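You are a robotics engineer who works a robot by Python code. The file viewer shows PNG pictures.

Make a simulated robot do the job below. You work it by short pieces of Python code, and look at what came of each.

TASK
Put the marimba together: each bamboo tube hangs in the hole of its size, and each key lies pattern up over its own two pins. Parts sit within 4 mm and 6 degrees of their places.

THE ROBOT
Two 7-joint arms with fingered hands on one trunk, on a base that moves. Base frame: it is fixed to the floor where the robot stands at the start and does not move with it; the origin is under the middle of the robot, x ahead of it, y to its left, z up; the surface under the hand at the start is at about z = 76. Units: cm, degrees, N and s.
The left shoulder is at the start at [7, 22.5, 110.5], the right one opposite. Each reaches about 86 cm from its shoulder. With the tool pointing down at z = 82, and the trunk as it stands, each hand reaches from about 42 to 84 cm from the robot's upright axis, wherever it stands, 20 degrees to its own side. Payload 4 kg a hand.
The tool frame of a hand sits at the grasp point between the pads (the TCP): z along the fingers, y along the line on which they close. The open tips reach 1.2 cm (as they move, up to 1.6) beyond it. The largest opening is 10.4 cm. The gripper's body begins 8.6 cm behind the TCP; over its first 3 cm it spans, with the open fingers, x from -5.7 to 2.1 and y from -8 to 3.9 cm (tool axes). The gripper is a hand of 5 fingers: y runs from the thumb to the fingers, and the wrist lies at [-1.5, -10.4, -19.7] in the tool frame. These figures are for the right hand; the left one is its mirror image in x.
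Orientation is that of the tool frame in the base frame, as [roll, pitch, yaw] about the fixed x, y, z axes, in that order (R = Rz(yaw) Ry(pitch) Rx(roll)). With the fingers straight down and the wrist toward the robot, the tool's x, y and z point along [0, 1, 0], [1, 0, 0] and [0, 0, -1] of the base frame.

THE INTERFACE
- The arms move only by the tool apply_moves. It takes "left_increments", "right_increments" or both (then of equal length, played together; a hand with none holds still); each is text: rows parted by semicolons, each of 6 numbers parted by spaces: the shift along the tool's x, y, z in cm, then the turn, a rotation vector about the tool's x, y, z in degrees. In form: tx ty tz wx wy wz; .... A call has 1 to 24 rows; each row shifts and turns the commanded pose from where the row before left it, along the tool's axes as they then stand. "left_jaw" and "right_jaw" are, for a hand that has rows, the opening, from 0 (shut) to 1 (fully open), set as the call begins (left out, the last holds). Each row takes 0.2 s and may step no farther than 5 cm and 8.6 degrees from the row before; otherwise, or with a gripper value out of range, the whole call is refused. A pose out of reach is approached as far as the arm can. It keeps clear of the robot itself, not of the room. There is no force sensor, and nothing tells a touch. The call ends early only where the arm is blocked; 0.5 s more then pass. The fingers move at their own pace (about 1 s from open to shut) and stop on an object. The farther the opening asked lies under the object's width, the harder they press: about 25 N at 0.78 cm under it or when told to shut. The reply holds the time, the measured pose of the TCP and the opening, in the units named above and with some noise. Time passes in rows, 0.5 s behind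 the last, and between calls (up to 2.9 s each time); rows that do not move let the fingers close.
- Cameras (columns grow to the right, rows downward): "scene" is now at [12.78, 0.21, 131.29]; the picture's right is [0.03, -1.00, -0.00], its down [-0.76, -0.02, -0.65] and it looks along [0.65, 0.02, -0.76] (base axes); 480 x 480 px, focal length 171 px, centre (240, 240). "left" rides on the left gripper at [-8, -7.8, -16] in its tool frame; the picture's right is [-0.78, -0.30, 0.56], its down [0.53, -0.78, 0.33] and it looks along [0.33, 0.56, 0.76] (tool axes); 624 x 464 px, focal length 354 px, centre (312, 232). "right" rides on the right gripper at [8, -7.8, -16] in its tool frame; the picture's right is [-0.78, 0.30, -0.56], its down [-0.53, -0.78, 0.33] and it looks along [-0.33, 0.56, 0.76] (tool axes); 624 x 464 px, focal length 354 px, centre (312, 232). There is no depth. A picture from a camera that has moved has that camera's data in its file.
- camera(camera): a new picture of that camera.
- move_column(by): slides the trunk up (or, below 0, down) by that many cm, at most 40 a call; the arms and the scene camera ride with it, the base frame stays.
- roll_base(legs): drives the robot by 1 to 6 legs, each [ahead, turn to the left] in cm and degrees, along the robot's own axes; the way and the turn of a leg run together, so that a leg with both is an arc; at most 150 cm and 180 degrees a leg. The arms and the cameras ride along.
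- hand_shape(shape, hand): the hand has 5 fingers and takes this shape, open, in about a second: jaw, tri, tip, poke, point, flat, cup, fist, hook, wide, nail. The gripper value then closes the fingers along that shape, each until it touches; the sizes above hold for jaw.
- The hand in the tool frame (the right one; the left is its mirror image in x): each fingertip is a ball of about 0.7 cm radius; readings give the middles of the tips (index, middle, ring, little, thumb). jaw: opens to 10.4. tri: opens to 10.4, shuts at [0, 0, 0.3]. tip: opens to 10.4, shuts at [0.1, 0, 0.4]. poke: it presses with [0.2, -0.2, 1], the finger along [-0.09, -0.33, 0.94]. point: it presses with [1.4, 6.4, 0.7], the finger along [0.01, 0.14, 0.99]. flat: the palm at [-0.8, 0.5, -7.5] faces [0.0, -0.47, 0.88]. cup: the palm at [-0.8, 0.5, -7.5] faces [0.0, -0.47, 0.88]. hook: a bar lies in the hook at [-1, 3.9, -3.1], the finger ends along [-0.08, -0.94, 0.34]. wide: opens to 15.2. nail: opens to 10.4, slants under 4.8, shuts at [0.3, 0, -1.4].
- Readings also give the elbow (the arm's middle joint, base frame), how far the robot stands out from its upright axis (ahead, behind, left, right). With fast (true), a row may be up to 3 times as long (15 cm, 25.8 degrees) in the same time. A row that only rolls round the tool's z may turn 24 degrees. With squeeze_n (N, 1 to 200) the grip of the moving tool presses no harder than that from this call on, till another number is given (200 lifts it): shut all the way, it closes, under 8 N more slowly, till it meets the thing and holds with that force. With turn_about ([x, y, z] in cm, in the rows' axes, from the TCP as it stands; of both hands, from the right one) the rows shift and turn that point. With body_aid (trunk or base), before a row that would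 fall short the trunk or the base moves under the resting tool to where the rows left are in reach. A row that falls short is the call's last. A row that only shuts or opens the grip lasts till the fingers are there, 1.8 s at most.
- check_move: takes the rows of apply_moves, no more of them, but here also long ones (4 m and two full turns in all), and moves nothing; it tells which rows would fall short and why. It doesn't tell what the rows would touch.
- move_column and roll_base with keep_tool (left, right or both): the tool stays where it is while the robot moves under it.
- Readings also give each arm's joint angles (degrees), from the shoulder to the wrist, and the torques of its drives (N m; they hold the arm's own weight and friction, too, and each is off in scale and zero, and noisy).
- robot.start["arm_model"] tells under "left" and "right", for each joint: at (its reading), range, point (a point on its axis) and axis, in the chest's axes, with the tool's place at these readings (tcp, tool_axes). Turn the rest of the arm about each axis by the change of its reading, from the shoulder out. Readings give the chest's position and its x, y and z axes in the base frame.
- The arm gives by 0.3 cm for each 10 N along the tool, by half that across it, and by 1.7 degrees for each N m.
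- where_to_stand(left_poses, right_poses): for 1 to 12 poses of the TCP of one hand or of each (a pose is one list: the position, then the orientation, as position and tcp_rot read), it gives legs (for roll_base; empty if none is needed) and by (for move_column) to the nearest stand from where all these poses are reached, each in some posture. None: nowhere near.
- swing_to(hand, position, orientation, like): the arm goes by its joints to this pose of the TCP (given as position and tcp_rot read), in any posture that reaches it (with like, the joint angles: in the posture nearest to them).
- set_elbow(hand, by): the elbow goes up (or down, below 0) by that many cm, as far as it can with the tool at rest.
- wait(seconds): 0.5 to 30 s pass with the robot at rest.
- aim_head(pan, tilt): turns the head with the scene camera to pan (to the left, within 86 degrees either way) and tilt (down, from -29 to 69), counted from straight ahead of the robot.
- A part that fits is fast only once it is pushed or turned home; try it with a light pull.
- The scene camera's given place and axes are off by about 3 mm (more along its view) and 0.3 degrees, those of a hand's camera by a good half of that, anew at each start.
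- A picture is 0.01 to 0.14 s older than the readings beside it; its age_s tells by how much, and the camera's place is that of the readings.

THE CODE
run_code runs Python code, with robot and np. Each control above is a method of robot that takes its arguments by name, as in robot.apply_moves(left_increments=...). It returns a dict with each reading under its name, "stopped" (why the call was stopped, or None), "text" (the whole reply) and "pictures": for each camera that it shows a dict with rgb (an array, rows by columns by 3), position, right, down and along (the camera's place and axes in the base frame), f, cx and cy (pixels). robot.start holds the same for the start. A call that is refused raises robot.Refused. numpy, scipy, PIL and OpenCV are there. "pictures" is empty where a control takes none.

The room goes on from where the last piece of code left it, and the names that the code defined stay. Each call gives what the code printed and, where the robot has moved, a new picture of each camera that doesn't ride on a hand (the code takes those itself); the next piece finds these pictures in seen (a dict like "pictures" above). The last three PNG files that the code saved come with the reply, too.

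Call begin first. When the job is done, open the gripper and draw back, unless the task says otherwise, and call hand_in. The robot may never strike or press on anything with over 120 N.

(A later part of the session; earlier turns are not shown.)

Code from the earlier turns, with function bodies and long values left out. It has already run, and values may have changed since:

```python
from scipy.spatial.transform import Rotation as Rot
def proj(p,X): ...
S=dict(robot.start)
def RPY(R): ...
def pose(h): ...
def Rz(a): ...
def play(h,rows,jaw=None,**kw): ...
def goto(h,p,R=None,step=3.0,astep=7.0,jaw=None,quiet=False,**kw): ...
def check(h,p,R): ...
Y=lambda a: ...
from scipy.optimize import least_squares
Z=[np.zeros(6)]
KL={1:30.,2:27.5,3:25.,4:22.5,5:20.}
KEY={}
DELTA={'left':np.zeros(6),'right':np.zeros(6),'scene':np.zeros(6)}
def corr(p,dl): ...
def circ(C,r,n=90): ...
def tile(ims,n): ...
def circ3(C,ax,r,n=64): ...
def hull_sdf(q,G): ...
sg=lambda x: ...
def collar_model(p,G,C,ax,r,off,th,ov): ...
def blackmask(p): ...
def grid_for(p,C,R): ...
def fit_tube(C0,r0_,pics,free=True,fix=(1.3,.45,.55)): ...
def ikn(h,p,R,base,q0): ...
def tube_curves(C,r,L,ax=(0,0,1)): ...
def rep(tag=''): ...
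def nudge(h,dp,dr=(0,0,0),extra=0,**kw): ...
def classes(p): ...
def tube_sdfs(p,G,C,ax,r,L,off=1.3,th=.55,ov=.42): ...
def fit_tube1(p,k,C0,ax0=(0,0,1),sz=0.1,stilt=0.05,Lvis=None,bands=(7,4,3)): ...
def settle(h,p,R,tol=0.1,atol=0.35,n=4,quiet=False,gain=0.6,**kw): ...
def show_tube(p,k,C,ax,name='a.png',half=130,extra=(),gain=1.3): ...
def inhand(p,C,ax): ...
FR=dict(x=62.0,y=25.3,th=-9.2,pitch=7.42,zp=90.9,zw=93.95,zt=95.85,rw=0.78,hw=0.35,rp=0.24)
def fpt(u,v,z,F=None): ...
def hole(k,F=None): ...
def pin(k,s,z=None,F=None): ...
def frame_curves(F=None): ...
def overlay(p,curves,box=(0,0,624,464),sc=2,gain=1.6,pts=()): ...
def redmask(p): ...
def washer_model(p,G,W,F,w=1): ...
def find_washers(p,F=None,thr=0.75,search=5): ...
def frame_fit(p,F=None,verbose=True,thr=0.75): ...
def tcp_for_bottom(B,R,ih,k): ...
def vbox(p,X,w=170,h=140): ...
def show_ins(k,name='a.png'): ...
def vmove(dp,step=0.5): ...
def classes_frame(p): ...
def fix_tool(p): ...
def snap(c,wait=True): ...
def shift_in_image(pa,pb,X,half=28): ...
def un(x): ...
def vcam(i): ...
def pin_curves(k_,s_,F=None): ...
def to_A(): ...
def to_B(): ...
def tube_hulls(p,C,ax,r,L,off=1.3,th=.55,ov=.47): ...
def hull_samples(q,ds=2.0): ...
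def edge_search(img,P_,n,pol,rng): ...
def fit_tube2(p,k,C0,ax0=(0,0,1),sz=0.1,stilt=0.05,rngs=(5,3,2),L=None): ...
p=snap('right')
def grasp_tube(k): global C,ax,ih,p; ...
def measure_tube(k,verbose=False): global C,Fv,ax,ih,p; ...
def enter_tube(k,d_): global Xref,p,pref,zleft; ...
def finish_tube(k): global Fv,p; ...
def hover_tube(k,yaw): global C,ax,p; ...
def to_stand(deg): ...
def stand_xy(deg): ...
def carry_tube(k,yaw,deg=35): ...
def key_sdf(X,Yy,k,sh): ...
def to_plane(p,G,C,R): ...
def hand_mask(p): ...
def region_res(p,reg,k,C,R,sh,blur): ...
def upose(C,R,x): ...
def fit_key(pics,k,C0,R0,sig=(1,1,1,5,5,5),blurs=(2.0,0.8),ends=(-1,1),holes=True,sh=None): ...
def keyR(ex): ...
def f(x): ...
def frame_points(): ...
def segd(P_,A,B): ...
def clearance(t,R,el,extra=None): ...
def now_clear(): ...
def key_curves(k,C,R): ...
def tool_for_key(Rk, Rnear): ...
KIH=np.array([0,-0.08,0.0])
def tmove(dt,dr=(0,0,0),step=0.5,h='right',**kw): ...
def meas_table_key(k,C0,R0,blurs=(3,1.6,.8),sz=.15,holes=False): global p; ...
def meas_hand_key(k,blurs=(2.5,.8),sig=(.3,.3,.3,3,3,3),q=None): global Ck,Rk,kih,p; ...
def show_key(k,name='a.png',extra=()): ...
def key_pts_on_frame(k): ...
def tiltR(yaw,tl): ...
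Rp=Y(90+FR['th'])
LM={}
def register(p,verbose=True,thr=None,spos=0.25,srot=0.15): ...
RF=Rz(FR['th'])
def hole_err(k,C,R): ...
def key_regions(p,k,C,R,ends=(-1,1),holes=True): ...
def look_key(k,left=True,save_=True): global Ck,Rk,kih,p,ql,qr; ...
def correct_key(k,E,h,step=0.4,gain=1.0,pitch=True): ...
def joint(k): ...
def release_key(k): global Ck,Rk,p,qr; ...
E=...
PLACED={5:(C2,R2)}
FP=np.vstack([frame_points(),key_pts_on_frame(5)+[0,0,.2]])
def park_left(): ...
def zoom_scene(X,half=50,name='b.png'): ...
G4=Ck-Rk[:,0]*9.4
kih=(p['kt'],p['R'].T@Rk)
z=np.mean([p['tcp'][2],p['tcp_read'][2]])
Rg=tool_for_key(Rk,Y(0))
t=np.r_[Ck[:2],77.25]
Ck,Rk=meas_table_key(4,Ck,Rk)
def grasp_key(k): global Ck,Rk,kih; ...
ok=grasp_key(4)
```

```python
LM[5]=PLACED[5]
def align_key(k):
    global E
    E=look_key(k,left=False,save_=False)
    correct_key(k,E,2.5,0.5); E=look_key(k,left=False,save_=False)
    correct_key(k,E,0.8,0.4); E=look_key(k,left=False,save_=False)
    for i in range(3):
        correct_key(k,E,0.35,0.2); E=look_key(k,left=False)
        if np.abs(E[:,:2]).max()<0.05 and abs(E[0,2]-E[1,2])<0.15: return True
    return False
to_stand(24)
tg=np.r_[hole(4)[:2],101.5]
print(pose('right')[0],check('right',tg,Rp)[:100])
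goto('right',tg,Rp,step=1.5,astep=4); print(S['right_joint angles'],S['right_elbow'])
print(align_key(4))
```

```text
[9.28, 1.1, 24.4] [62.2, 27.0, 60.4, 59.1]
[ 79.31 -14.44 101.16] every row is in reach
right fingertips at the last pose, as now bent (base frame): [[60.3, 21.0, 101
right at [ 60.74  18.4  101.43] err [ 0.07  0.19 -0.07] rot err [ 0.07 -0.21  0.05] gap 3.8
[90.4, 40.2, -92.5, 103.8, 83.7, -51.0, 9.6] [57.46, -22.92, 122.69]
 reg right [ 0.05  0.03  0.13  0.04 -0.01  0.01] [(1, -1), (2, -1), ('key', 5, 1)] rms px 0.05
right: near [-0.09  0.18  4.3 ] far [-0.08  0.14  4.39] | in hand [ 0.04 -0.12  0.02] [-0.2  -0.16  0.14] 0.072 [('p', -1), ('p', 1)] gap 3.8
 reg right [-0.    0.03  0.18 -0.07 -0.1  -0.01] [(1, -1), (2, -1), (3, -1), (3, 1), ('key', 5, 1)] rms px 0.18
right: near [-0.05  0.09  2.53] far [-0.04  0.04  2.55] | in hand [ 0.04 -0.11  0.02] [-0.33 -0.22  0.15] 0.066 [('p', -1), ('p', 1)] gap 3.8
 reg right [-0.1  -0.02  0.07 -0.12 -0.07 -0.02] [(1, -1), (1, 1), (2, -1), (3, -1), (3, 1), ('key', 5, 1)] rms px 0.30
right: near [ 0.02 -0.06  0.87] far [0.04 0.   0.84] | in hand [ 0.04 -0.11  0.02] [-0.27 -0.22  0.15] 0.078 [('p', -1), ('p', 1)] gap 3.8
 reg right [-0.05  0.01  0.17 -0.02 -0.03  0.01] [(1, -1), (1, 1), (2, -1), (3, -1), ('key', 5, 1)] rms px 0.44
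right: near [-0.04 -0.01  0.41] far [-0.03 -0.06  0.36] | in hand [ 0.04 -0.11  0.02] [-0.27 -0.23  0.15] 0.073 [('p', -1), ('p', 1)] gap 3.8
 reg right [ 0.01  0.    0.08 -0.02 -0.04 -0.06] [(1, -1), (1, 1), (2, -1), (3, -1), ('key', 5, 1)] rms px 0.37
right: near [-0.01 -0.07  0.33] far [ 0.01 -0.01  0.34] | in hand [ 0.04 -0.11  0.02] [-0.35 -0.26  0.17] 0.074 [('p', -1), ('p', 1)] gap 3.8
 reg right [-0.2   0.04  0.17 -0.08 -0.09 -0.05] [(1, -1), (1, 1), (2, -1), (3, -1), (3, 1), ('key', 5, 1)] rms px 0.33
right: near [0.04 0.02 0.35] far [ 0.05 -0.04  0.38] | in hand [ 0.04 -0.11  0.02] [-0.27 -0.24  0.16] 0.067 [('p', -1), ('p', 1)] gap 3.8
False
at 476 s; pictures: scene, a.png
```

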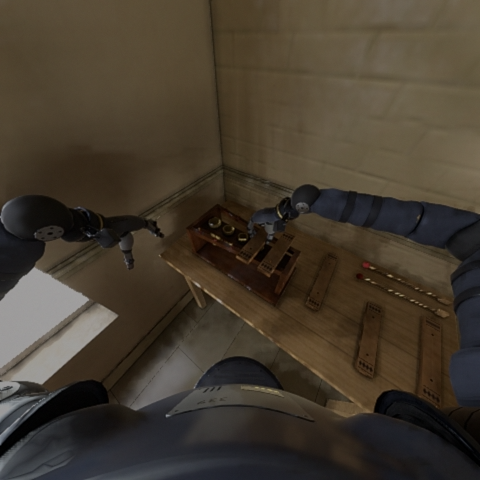

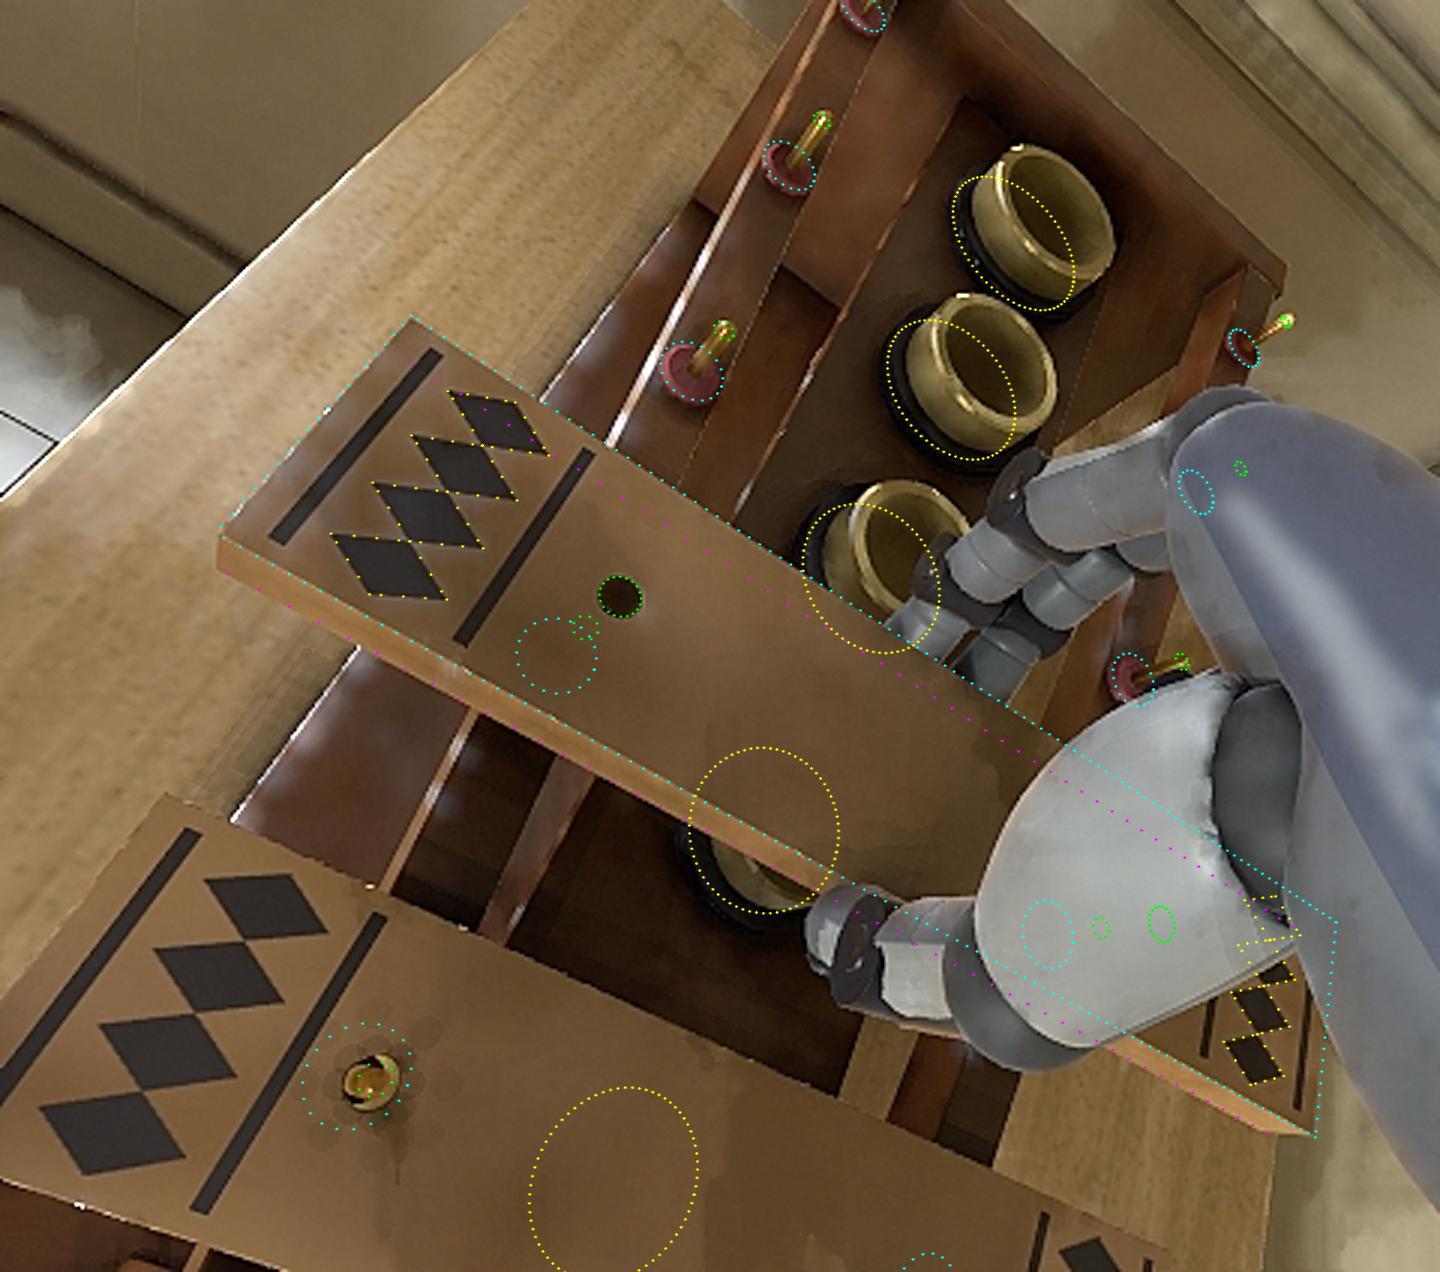

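```python
def seat_key(k):
    global E
    k0=(kih[0].copy(),kih[1].copy()); h0=E[:,2].mean(); m=E.mean(0)
    vmove(RF@[-m[0]*.6,-m[1]*.6,-h0-0.5],0.16); E=look_key(k,left=False)
    dr=np.degrees(Rot.from_matrix(k0[1].T@kih[1]).as_rotvec()); dz=kih[0][2]-k0[0][2]
    print('change in hand',dr,round(dz,3))
    if abs(dr[1])>1.0 or abs(dz)>0.12 or E[:,2].max()>-0.3: print('NOT IN'); return False
    m=E.mean(0)
    vmove(RF@[-m[0]*.6,-m[1]*.6,-1.68-m[2]],0.2); E=look_key(k,left=False)
    return abs(E[0,2]-E[1,2])<0.3 and E[:,2].max()<-1.45
def release_key(k):
    global p,qr,Ck,Rk
    play('right',Z,jaw=5.2/10.4); print('gap',S['right_finger_gap'])
    E=look_key(k,left=False,save_=False); rest=(Ck.copy(),Rk.copy())
    vmove([0,0,2.4],0.4); vmove([0,0,6],1.5)
    p=snap('right'); qr=register(p)
    Ck,Rk,inf=fit_key([qr],k,Ck,keyR(Rk[:,0]),sig=(.3,.3,.1,.1,.1,1),blurs=(2.5,.8),holes=False); E=hole_err(k,Ck,Rk)
    print('rest: near',E[0],'far',E[1],Ck,RPY(Rk),inf['rms'],inf['regs'])
    PLACED[k]=((Ck+rest[0])/2,keyR(Rk[:,0]+rest[1][:,0])); LM[k]=PLACED[k]
    overlay(qr,[],(0,40,480,464),3,gain=1.3).save('b.png')
    return E
if seat_key(4): release_key(4)
```

```text
reg right [-0.15  0.03  0.34 -0.05  0.02 -0.07] [(1, -1), (1, 1), (2, -1), (3, -1)] rms px 0.19
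right: near [ 0.04 -0.07 -0.47] far [ 0.05  0.04 -0.42] | in hand [ 0.01 -0.11  0.02] [-0.24 -0.46 -0.68] 0.058 [('p', -1), ('p', 1)] gap 3.77
change in hand [0.03 0.22 0.84] -0.001
 reg right [ 0.02  0.    0.31 -0.03 -0.02 -0.17] [(1, -1), (1, 1), (2, -1), (3, -1)] rms px 0.20
right: near [-0.05 -0.04 -1.56] far [-0.04 -0.09 -1.63] | in hand [ 0.05 -0.11  0.03] [-0.37  0.    0.1 ] 0.057 [('p', -1), ('p', 1)] gap 3.78
gap 5.26
 reg right [ 0.01 -0.02  0.3  -0.02 -0.04 -0.17] [(1, -1), (1, 1), (2, -1), (3, -1)] rms px 0.16
right: near [-0.01 -0.13 -1.66] far [-0.   -0.1  -1.66] | in hand [ 0.02 -0.16  0.09] [-0.37 -0.3  -0.28] 0.053 [('p', -1), ('p', 1)] gap 5.26
 reg right [ 0.08  0.09  0.07  0.01 -0.04  0.04] [(1, -1), (2, -1), (3, -1), (3, 1), ('key', 5, 1)] rms px 0.15
rest: near [ 0.02  0.01 -1.84] far [ 0.03  0.07 -1.85] [60.69 18.25 95.31] [ -0.01  -0.02 170.92] 0.044 [('p', 1)]
at 486 s; pictures: scene, a.png, b.png
```

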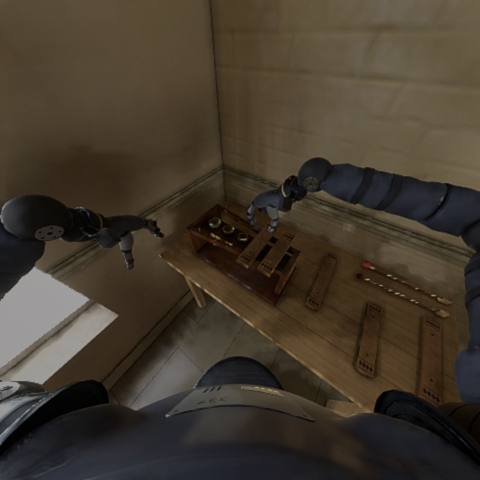

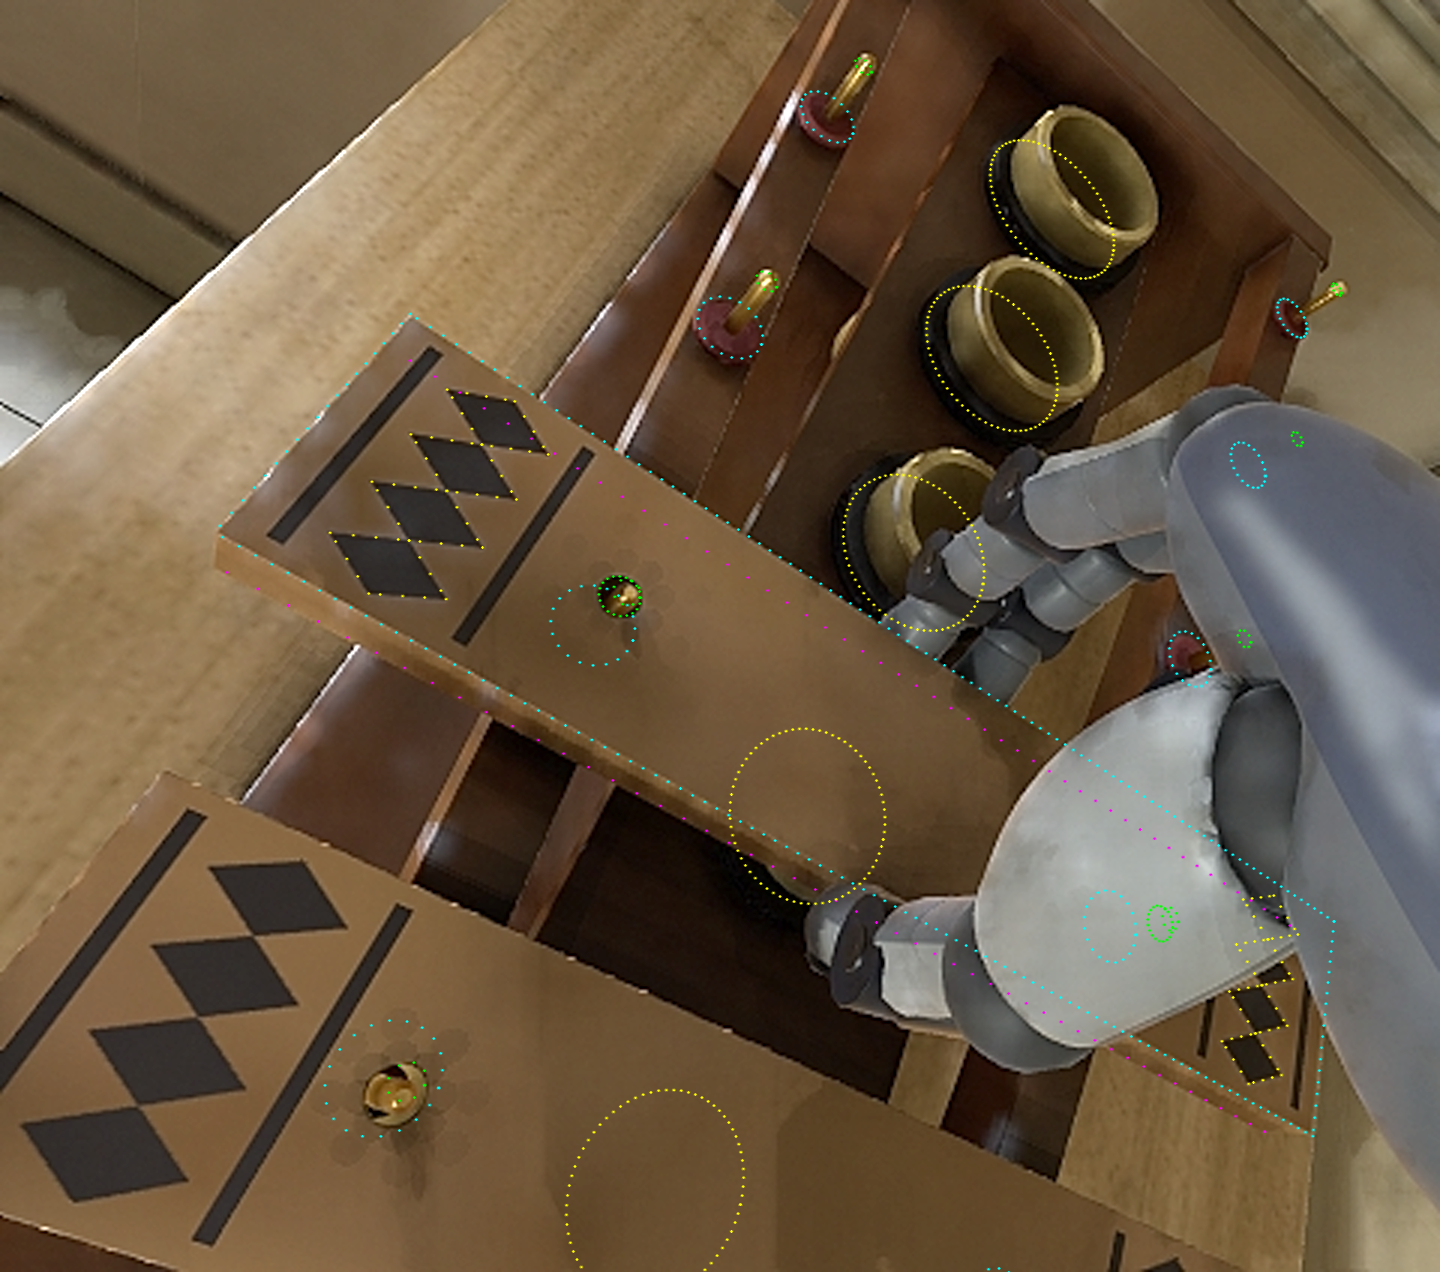

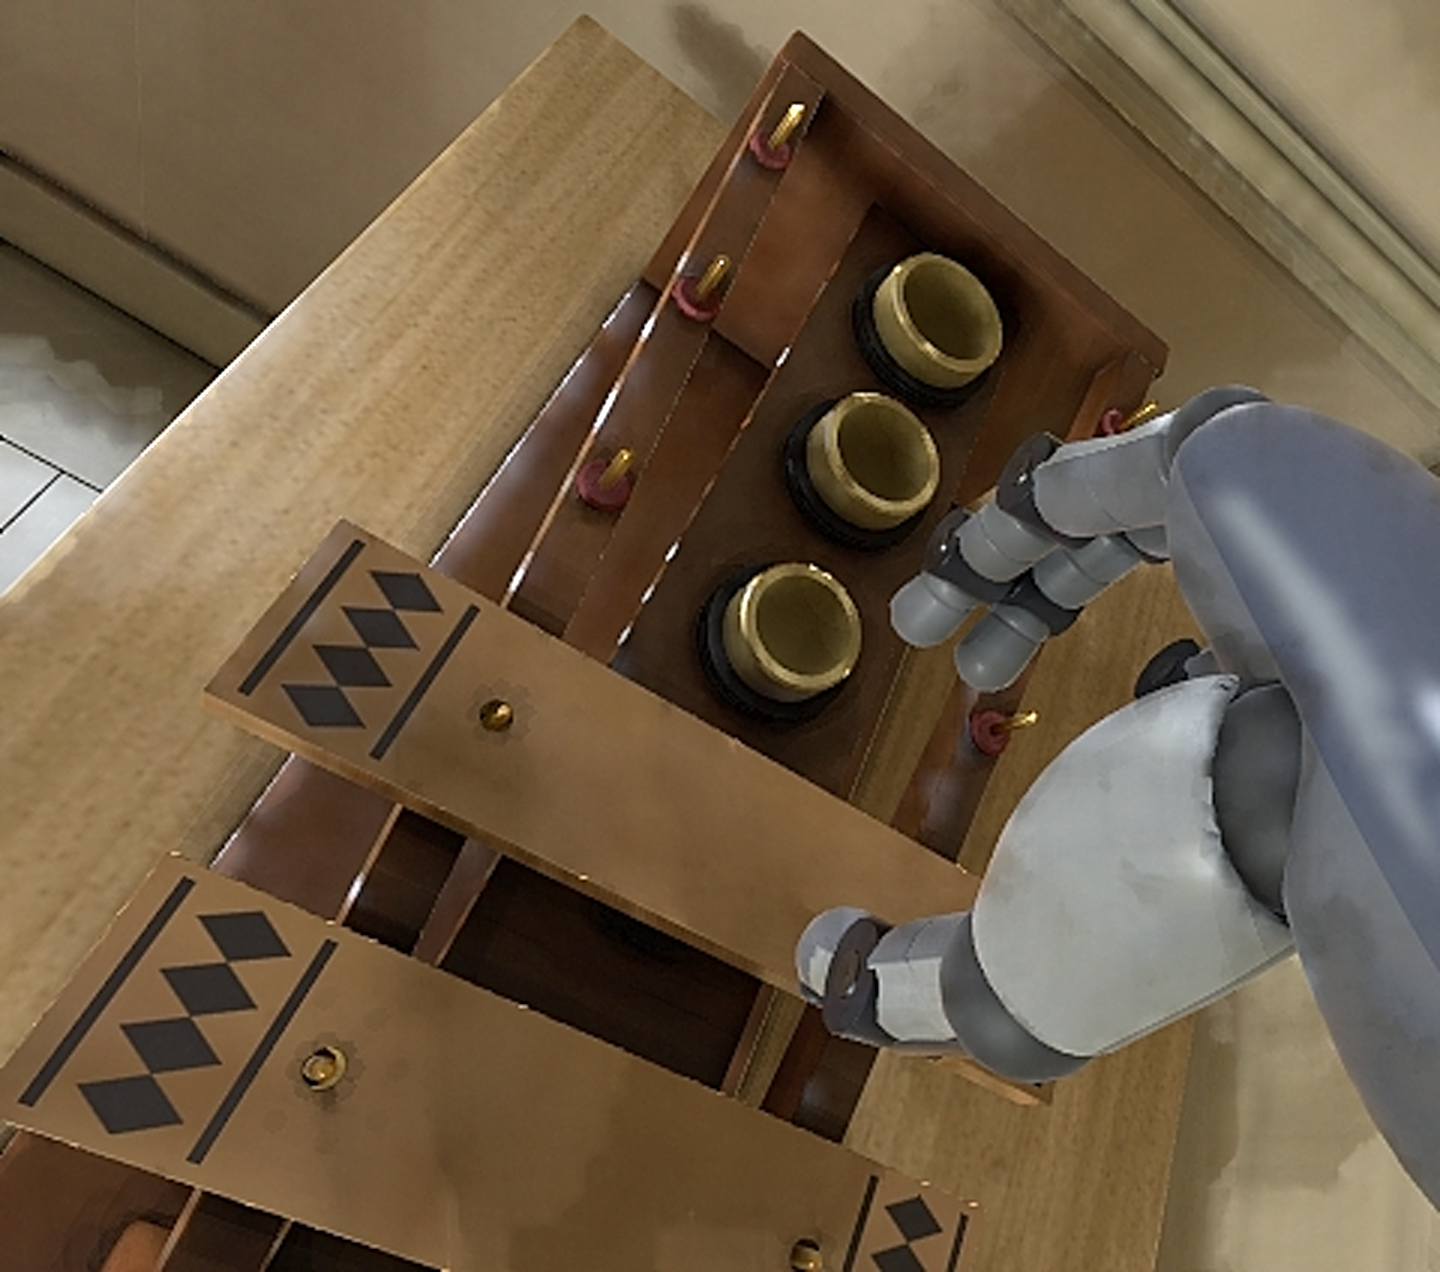

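```python
PLACED[4]=(np.r_[PLACED[4][0][:2]+(RF@[0,0.03,0])[:2],95.35],PLACED[4][1]); LM[4]=PLACED[4]
FP=np.vstack([FP,key_pts_on_frame(4)+[0,0,.2]])
def hover_key(k):
    global Ck,Rk
    Ck,Rk=np.r_[KEY[k][0][:2],77.25],keyR(KEY[k][1]); Rg=tool_for_key(Rk,Y(81))
    z=pose('right')[0][2]
    t=check('right',np.r_[Ck[:2],z],Rg); print(t[:250])
    if not t.startswith('every'): return False
    goto('right',np.r_[Ck[:2],z],Rg,jaw=7/10.4)
    t=check('right',np.r_[Ck[:2],77],Rg); print(t[:250])
    if not t.startswith('every'): return False
    goto('right',np.r_[Ck[:2],84],Rg,step=2); print(S['right_joint angles'],S['right_elbow'],S['stands out'])
    Ck,Rk=meas_table_key(k,Ck,Rk)
    overlay(p,key_curves(k,Ck,Rk),gain=1.3).save('a.png'); return True
to_stand(4); k=3; print(hover_key(3))
```

```text
[1.61, -0.7, 4.2] [60.1, 27.0, 60.3, 49.1]
every row is in reach
right fingertips at the last pose, as now bent (base frame): [[53.1, -24.0, 103.4], [54.8, -24.2, 103.4], [55.8, -28.4, 109.4], [56.9, -28.8, 110.0], [53.0, -30.8, 103.5]]
right at [ 53.51 -27.43 103.85] err [0.28 0.01 0.11] rot err [ 0.28 -0.14  0.05] gap 7.23
every row is in reach
right fingertips at the last pose, as now bent (base frame): [[52.9, -23.2, 76.5], [54.6, -23.5, 76.5], [55.5, -28.5, 82.5], [56.5, -28.9, 83.1], [52.5, -31.8, 76.6]]
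right at [ 53.03 -27.38  83.94] err [-0.2   0.06 -0.06] rot err [-0.31 -0.06  0.05] gap 7.23
[66.2, 63.9, -89.8, 87.1, 117.9, -50.9, -72.5] [26.95, -50.12, 115.17] [56.1, 27.0, 60.4, 57.6]
key [ 53.16 -27.32  77.29] [-0.03 -0.02 -8.24] 0.034 [('p', -1)] | in tool [-0.13  0.01  6.63] rot [-0.34  0.06 -0.06]
True
at 494 s; pictures: scene, a.png
```

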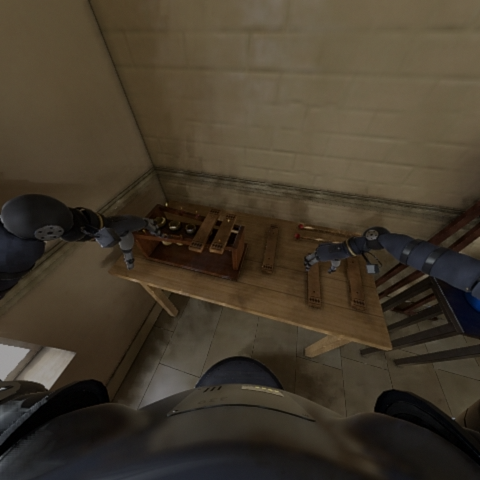

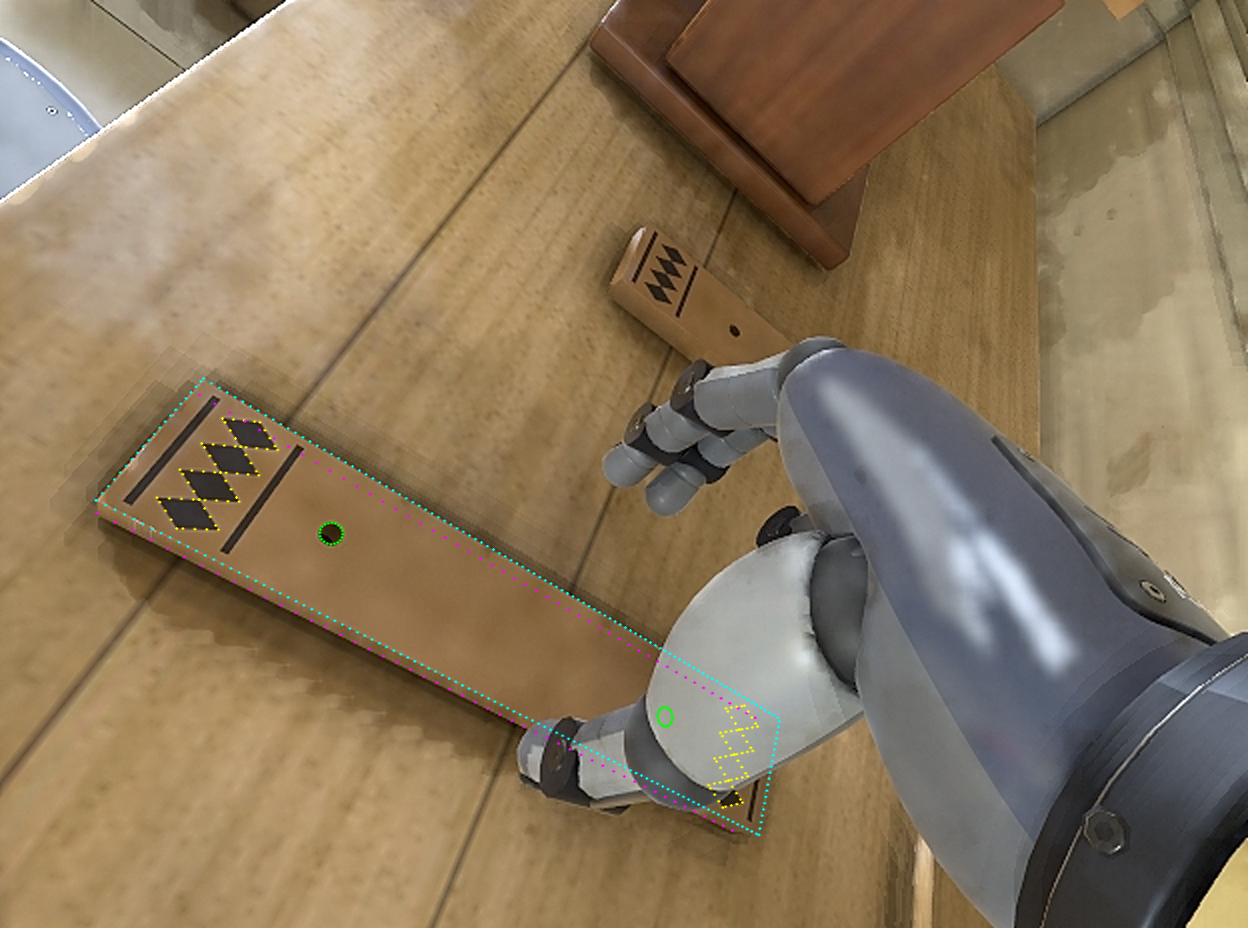

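```python
def register(p,verbose=True,thr=None,spos=0.25,srot=0.15,mask_key=None):
    thr=thr or (0.8 if p['cam']=='right' else 0.72)
    base=corr(p,DELTA[p['cam']]); q=dict(p); q.update(base)
    t0=base['position']; R0=np.stack([base['right'],base['down'],base['along']],1)
    def mk(x):
        R=Rot.from_rotvec(np.radians(x[3:])).as_matrix()@R0
        return dict(position=t0+x[:3],right=R[:,0],down=R[:,1],along=R[:,2],f=p['f'],cx=p['cx'],cy=p['cy'])
    x=np.zeros(6); redmask(p); q['red']=p['red']; q['hm']=hand_mask(p)
    lm=[]
    for k_,(C_,R_) in LM.items():
        for s_ in (-1,1):
            X=C_+R_[:,0]*s_*(KL[k_]/2-2)
            if (X-t0)@R0[:,2]<3: continue
            rg=key_regions(q,k_,C_,R_,(s_,),False)
            if not rg or len(rg[0][2])<500: continue
            try: C2,R2,inf=fit_key([q],k_,C_,R_,sig=(.3,.3,.3,.15,.15,.3),blurs=(4,2,.8),ends=(s_,),holes=False)
            except Exception: continue
            X2=C2+R2[:,0]*s_*(KL[k_]/2-2)
            if inf['rms']<0.09 and np.linalg.norm(X2-X)<0.8: lm.append((X,R0.T@(X2-t0),(k_,s_),len(rg[0][2])))
    for it,sr in enumerate((7,3)):
        ws=[(pin(k_,s_),uv,(k_,s_),0.35) for k_,s_,uv,sc in find_washers(q,FR,thr-0.05*(it==0),sr) if k_ not in LM]
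        def f(x):
            c=mk(x); Rc=np.stack([c['right'],c['down'],c['along']],1); r=[(proj(c,X)-uv)/sg_ for X,uv,n,sg_ in ws]
            for X,Xc,n,npx in lm:
                e=c['position']+Rc@Xc-X; d=Rc@Xc/np.linalg.norm(Xc); ea=e@d
                r.append((e-d*ea)/0.04+d*ea/(0.08 if npx>2000 else 0.2))
            return np.concatenate(r+[x[:3]/spos,x[3:]/srot])
        s=least_squares(f,x,loss='soft_l1'); x=s.x; q.update(mk(x))
    if verbose: print(' reg',p['cam'],x,[w[2] for w in ws],'keys',[l[2] for l in lm],'chi %.2f'%(np.sqrt(np.mean(s.fun[:-6]**2)) if len(s.fun)>6 else 0))
    if p['cam']!='scene':
        Rc=Rot.from_rotvec(np.radians(x[3:])).as_matrix(); q['R']=Rc@p['R']; q['tcp']=q['position']+Rc@(p['tcp']-t0)
    return q
def align_key(k,tol=0.06):
    global E
    E=look_key(k,left=False,save_=False)
    correct_key(k,E,2.5,0.5); E=look_key(k,left=False,save_=False)
    correct_key(k,E,0.8,0.4); E=look_key(k,left=False,save_=False)
    for i in range(3):
        correct_key(k,E,0.35,0.2,gain=0.7); E=look_key(k,left=False)
        if np.abs(E[:,:2]).max()<tol and abs(E[0,2]-E[1,2])<0.2: return True
    return False
def carry_key(k,deg,z=102):
    vmove([0,0,z-pose('right')[0][2]],1.2)
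    x,y,h=S['robot x, y, heading']
    rel=Rz(-deg)@(hole(k)-stand_xy(deg)); t=Rz(h)@rel+[x,y,0]; t[2]=z; R=Rz(h-deg)@Rp
    tx=check('right',t,R); print(t,tx[:200])
    if not tx.startswith('every'): return False
    goto('right',t,R,step=1.5,astep=4); meas_hand_key(k)
    to_stand(deg)
    goto('right',np.r_[hole(k)[:2],z],Rp,step=1.0,astep=3); print(S['right_joint angles'],S['right_elbow'])
    return True
if grasp_key(3):
    show_key(3,'b.png')
    if carry_key(3,28): print(align_key(3))
```

```text
key [ 53.14 -27.47  77.19] [ 0.13  0.03 -8.17] 0.036 [('p', -1), ('p', 1)] | in tool [ 0.12 -0.01  2.31] rot [-0.43  0.02 -0.07]
{'wrist': np.float64(38.4), 'fore': np.float64(38.2), 'mount': np.float64(31.1), 'cam': np.float64(37.5), 'br': np.float64(36.8)}
key [ 53.17 -27.26  77.19] [ 0.12  0.01 -8.18] 0.036 [('p', -1), ('p', 1)] | in tool [ 0.02 -0.17  0.57] rot [-0.51 -0.   -0.05]
key [ 53.1  -27.43  77.33] [-0.01 -0.01 -8.35] 0.035 [('p', -1), ('p', 1)] | in tool [-0.09 -0.05  0.  ] rot [-0.33  0.03 -0.05]
{'wrist': np.float64(38.3), 'fore': np.float64(38.1), 'mount': np.float64(31.2), 'cam': np.float64(37.5), 'br': np.float64(36.9)}
in hand [-0.1  -0.06 -0.04] rot [-0.21 -0.05  0.41] 0.036 sd [0.   0.   0.   0.07 0.02 0.01] gap 4.08 tcp [ 53.02 -27.37  77.3 ]
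in hand [-0.11 -0.07 -0.04] rot [-0.14 -0.2   0.19] 0.036 sd [0.   0.   0.   0.07 0.02 0.01] gap 4.08 tcp [ 53.07 -27.29  79.2 ]
[ 57.56  -0.47 102.  ] every row is in reach
right fingertips at the last pose, as now bent (base frame): [[58.1, 2.3, 101.7], [59.7, 1.4, 101.8], [59.3, -2.1, 108.7], [60.2, -2.9, 109.1], [55.9, -2.9, 101.8]]
right at [ 57.52  -0.43 102.11] err [-0.04  0.04  0.11] rot err [ 0.25 -0.16  0.35] gap 3.94
in hand [-0.1  -0.09  0.  ] rot [-0.8  -0.38 -0.07] 0.043 sd [0.   0.   0.   0.07 0.02 0.01] gap 3.94 tcp [ 57.4   -0.31 102.04]
[10.3, 1.92, 28.1] [62.1, 27.0, 60.4, 46.7]
right at [ 61.94  25.71 101.96] err [ 0.08  0.24 -0.04] rot err [-0.1   0.02  0.05] gap 3.94
[91.5, 33.5, -92.5, 97.1, 82.8, -52.1, 13.6] [60.25, -15.84, 122.83]
 reg right [ 0.   -0.02  0.08 -0.04  0.01 -0.01] [(1, -1)] keys [(4, 1)] chi 0.20
right: near [0.03 0.29 4.98] far [0.05 0.3  5.1 ] | in hand [-0.11 -0.09  0.  ] [-0.63 -0.36 -0.06] 0.043 [('p', -1), ('p', 1)] gap 3.94
 reg right [ 0.04  0.06  0.15 -0.04 -0.   -0.07] [(1, -1), (2, -1)] keys [(4, 1)] chi 0.47
right: near [-0.09 -0.    2.57] far [-0.08  0.01  2.52] | in hand [-0.11 -0.09  0.  ] [-0.72 -0.39 -0.05] 0.046 [('p', -1), ('p', 1)] gap 3.94
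 reg right [ 0.02 -0.09  0.19 -0.   -0.   -0.01] [(1, -1), (2, -1)] keys [(4, 1)] chi 0.16
right: near [ 0.12 -0.12  0.75] far [ 0.13 -0.01  0.75] | in hand [-0.13 -0.08  0.  ] [-0.67 -0.59 -0.51] 0.043 [('p', -1), ('p', 1)] gap 3.94
 reg right [-0.1   0.02  0.15 -0.06  0.01 -0.  ] [(1, -1), (2, -1)] keys [(4, 1)] chi 0.51
right: near [0.02 0.01 0.4 ] far [0.03 0.02 0.5 ] | in hand [-0.13 -0.08  0.  ] [-0.68 -0.57 -0.54] 0.042 [('p', -1), ('p', 1)] gap 3.94
True
at 522 s; pictures: scene, b.png, a.png
```

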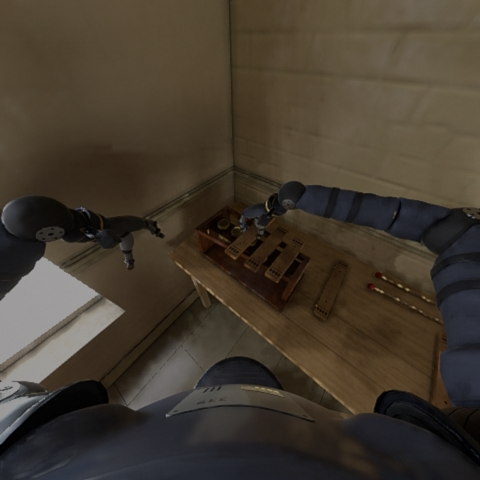

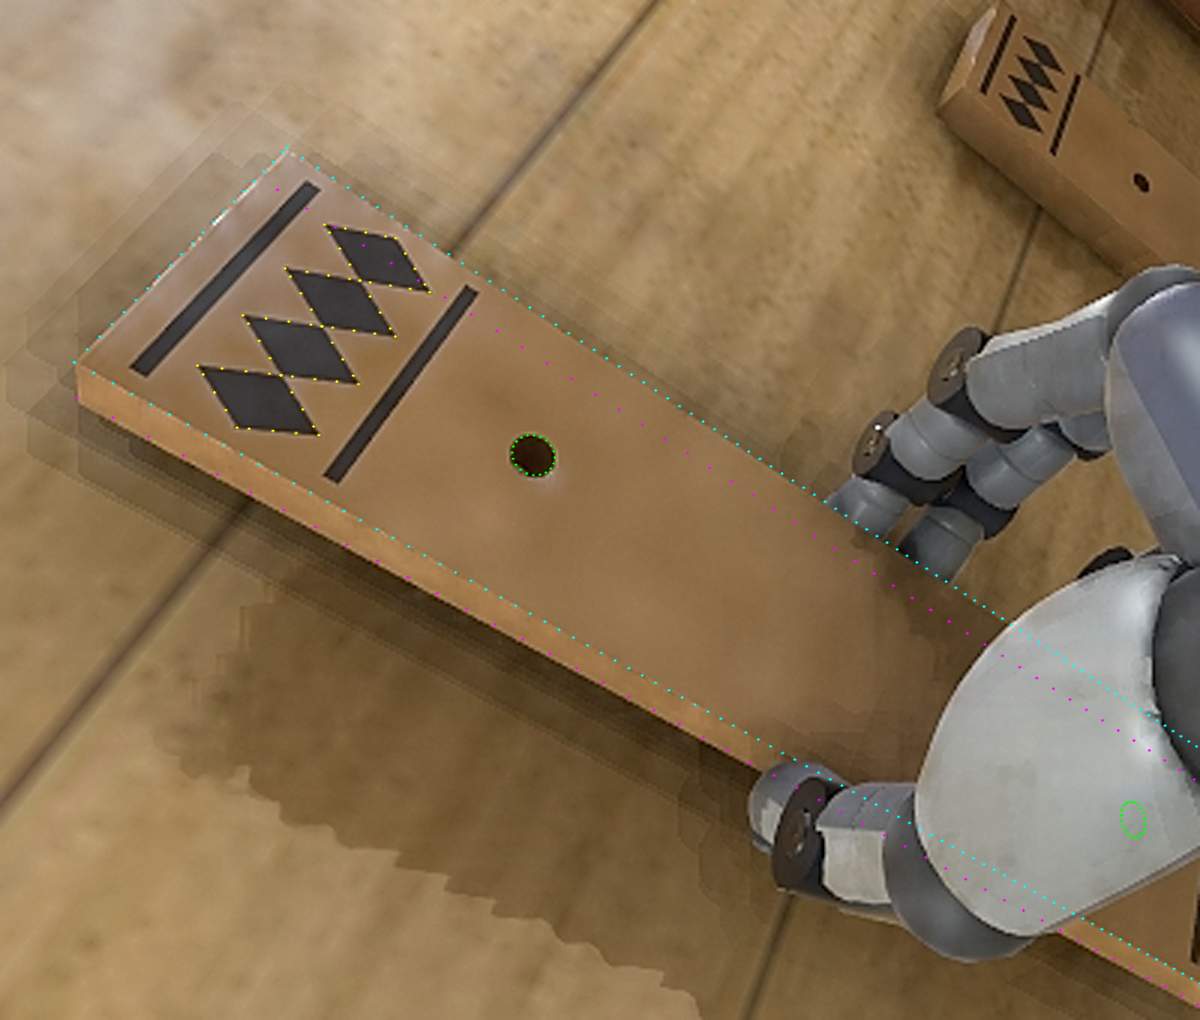

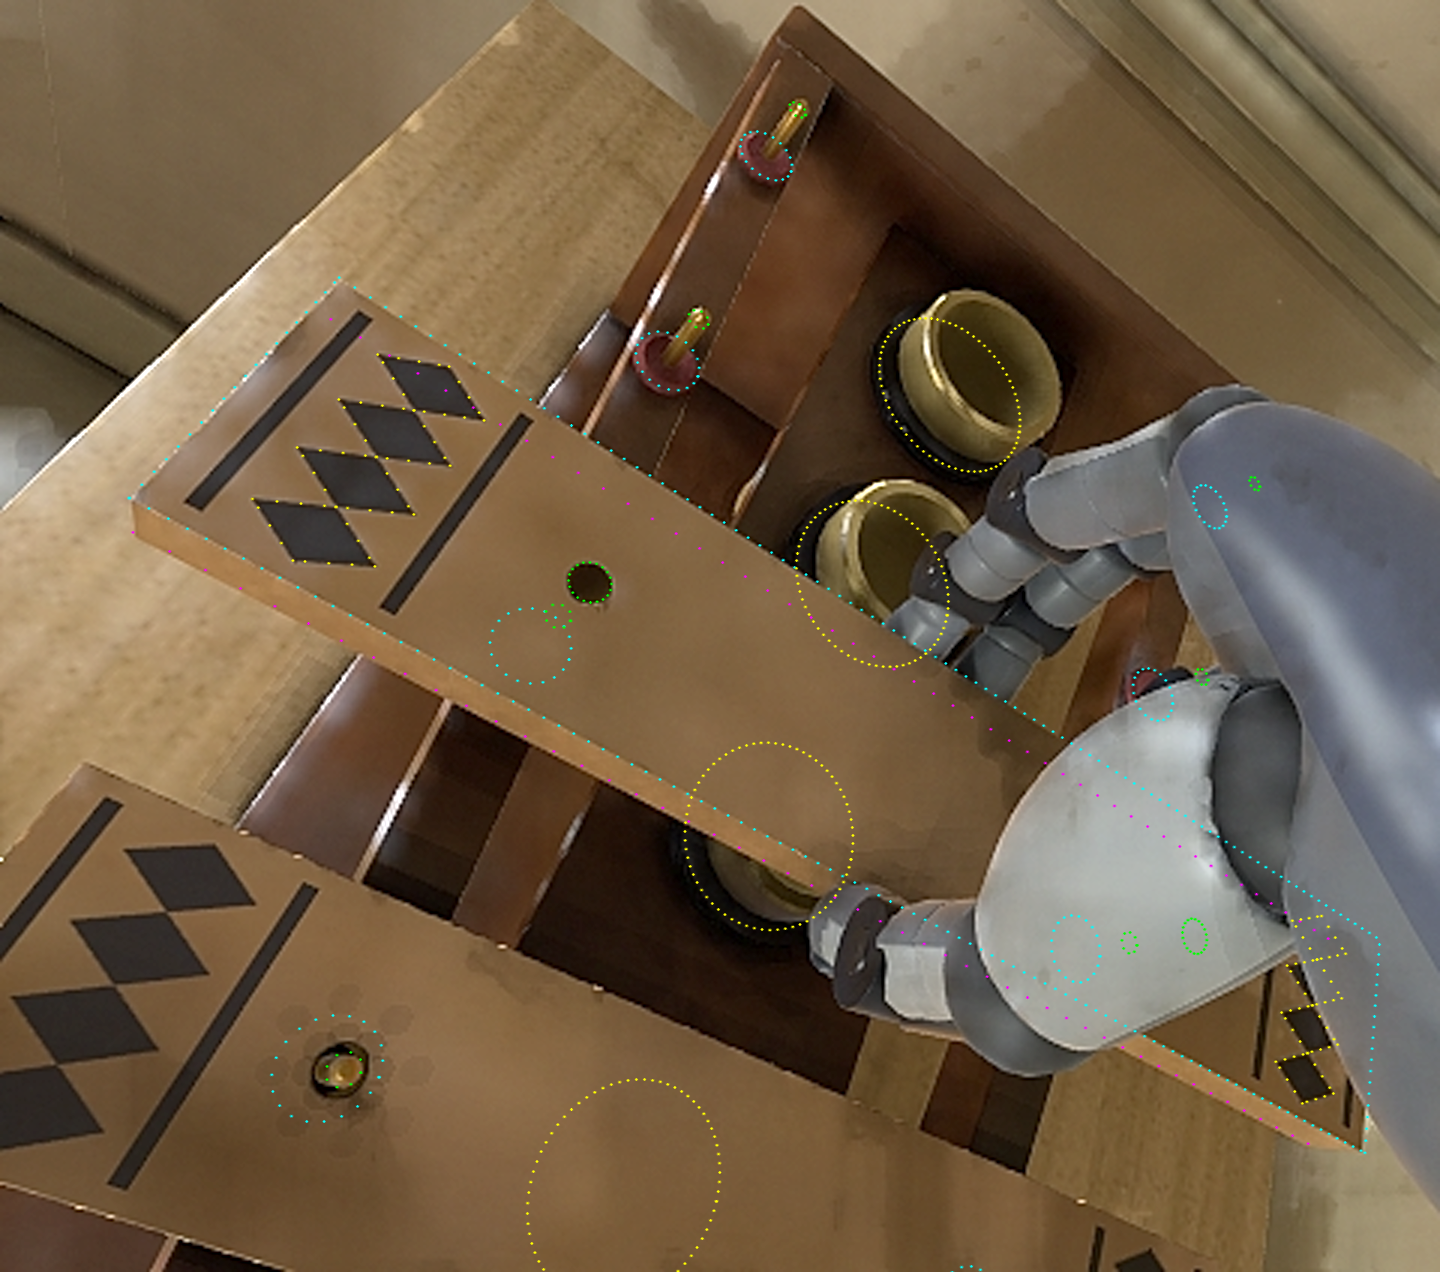

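```python
if seat_key(3): release_key(3)
```

```text
reg right [ 0.04 -0.01  0.17 -0.03 -0.    0.01] [(1, -1), (2, -1)] keys [(4, 1)] chi 0.19
right: near [-0.12  0.19 -0.6 ] far [-0.11  0.02 -0.53] | in hand [-0.08 -0.08  0.01] [-0.58 -0.48  0.23] 0.045 [('p', -1), ('p', 1)] gap 3.94
change in hand [-0.1   0.08 -0.77] 0.004
 reg right [-0.13 -0.02  0.16  0.03  0.02  0.01] [(1, -1), (2, -1)] keys [(4, 1)] chi 0.43
right: near [ 0.02  0.03 -1.81] far [ 0.03 -0.1  -1.71] | in hand [-0.1  -0.07  0.01] [-0.59 -0.6  -0.02] 0.042 [('p', -1), ('p', 1)] gap 3.93
gap 5.2
 reg right [-0.13 -0.03  0.17  0.04  0.02  0.03] [(1, -1), (2, -1)] keys [(4, 1)] chi 0.54
right: near [ 0.01 -0.05 -1.82] far [ 0.03 -0.1  -1.81] | in hand [-0.11 -0.08  0.11] [ 0.03 -0.24 -0.34] 0.045 [('p', -1), ('p', 1)] gap 5.2
 reg right [-0.01  0.1   0.13 -0.01 -0.06 -0.07] [(1, -1), (2, -1), (2, 1)] keys [(4, -1), (4, 1)] chi 0.58
rest: near [ 0.03 -0.06 -1.81] far [ 0.04 -0.11 -1.82] [61.88 25.38 95.33] [ 0.01  0.02 -9.52] 0.034 [('p', -1)]
at 531 s; pictures: scene, a.png, b.png
```

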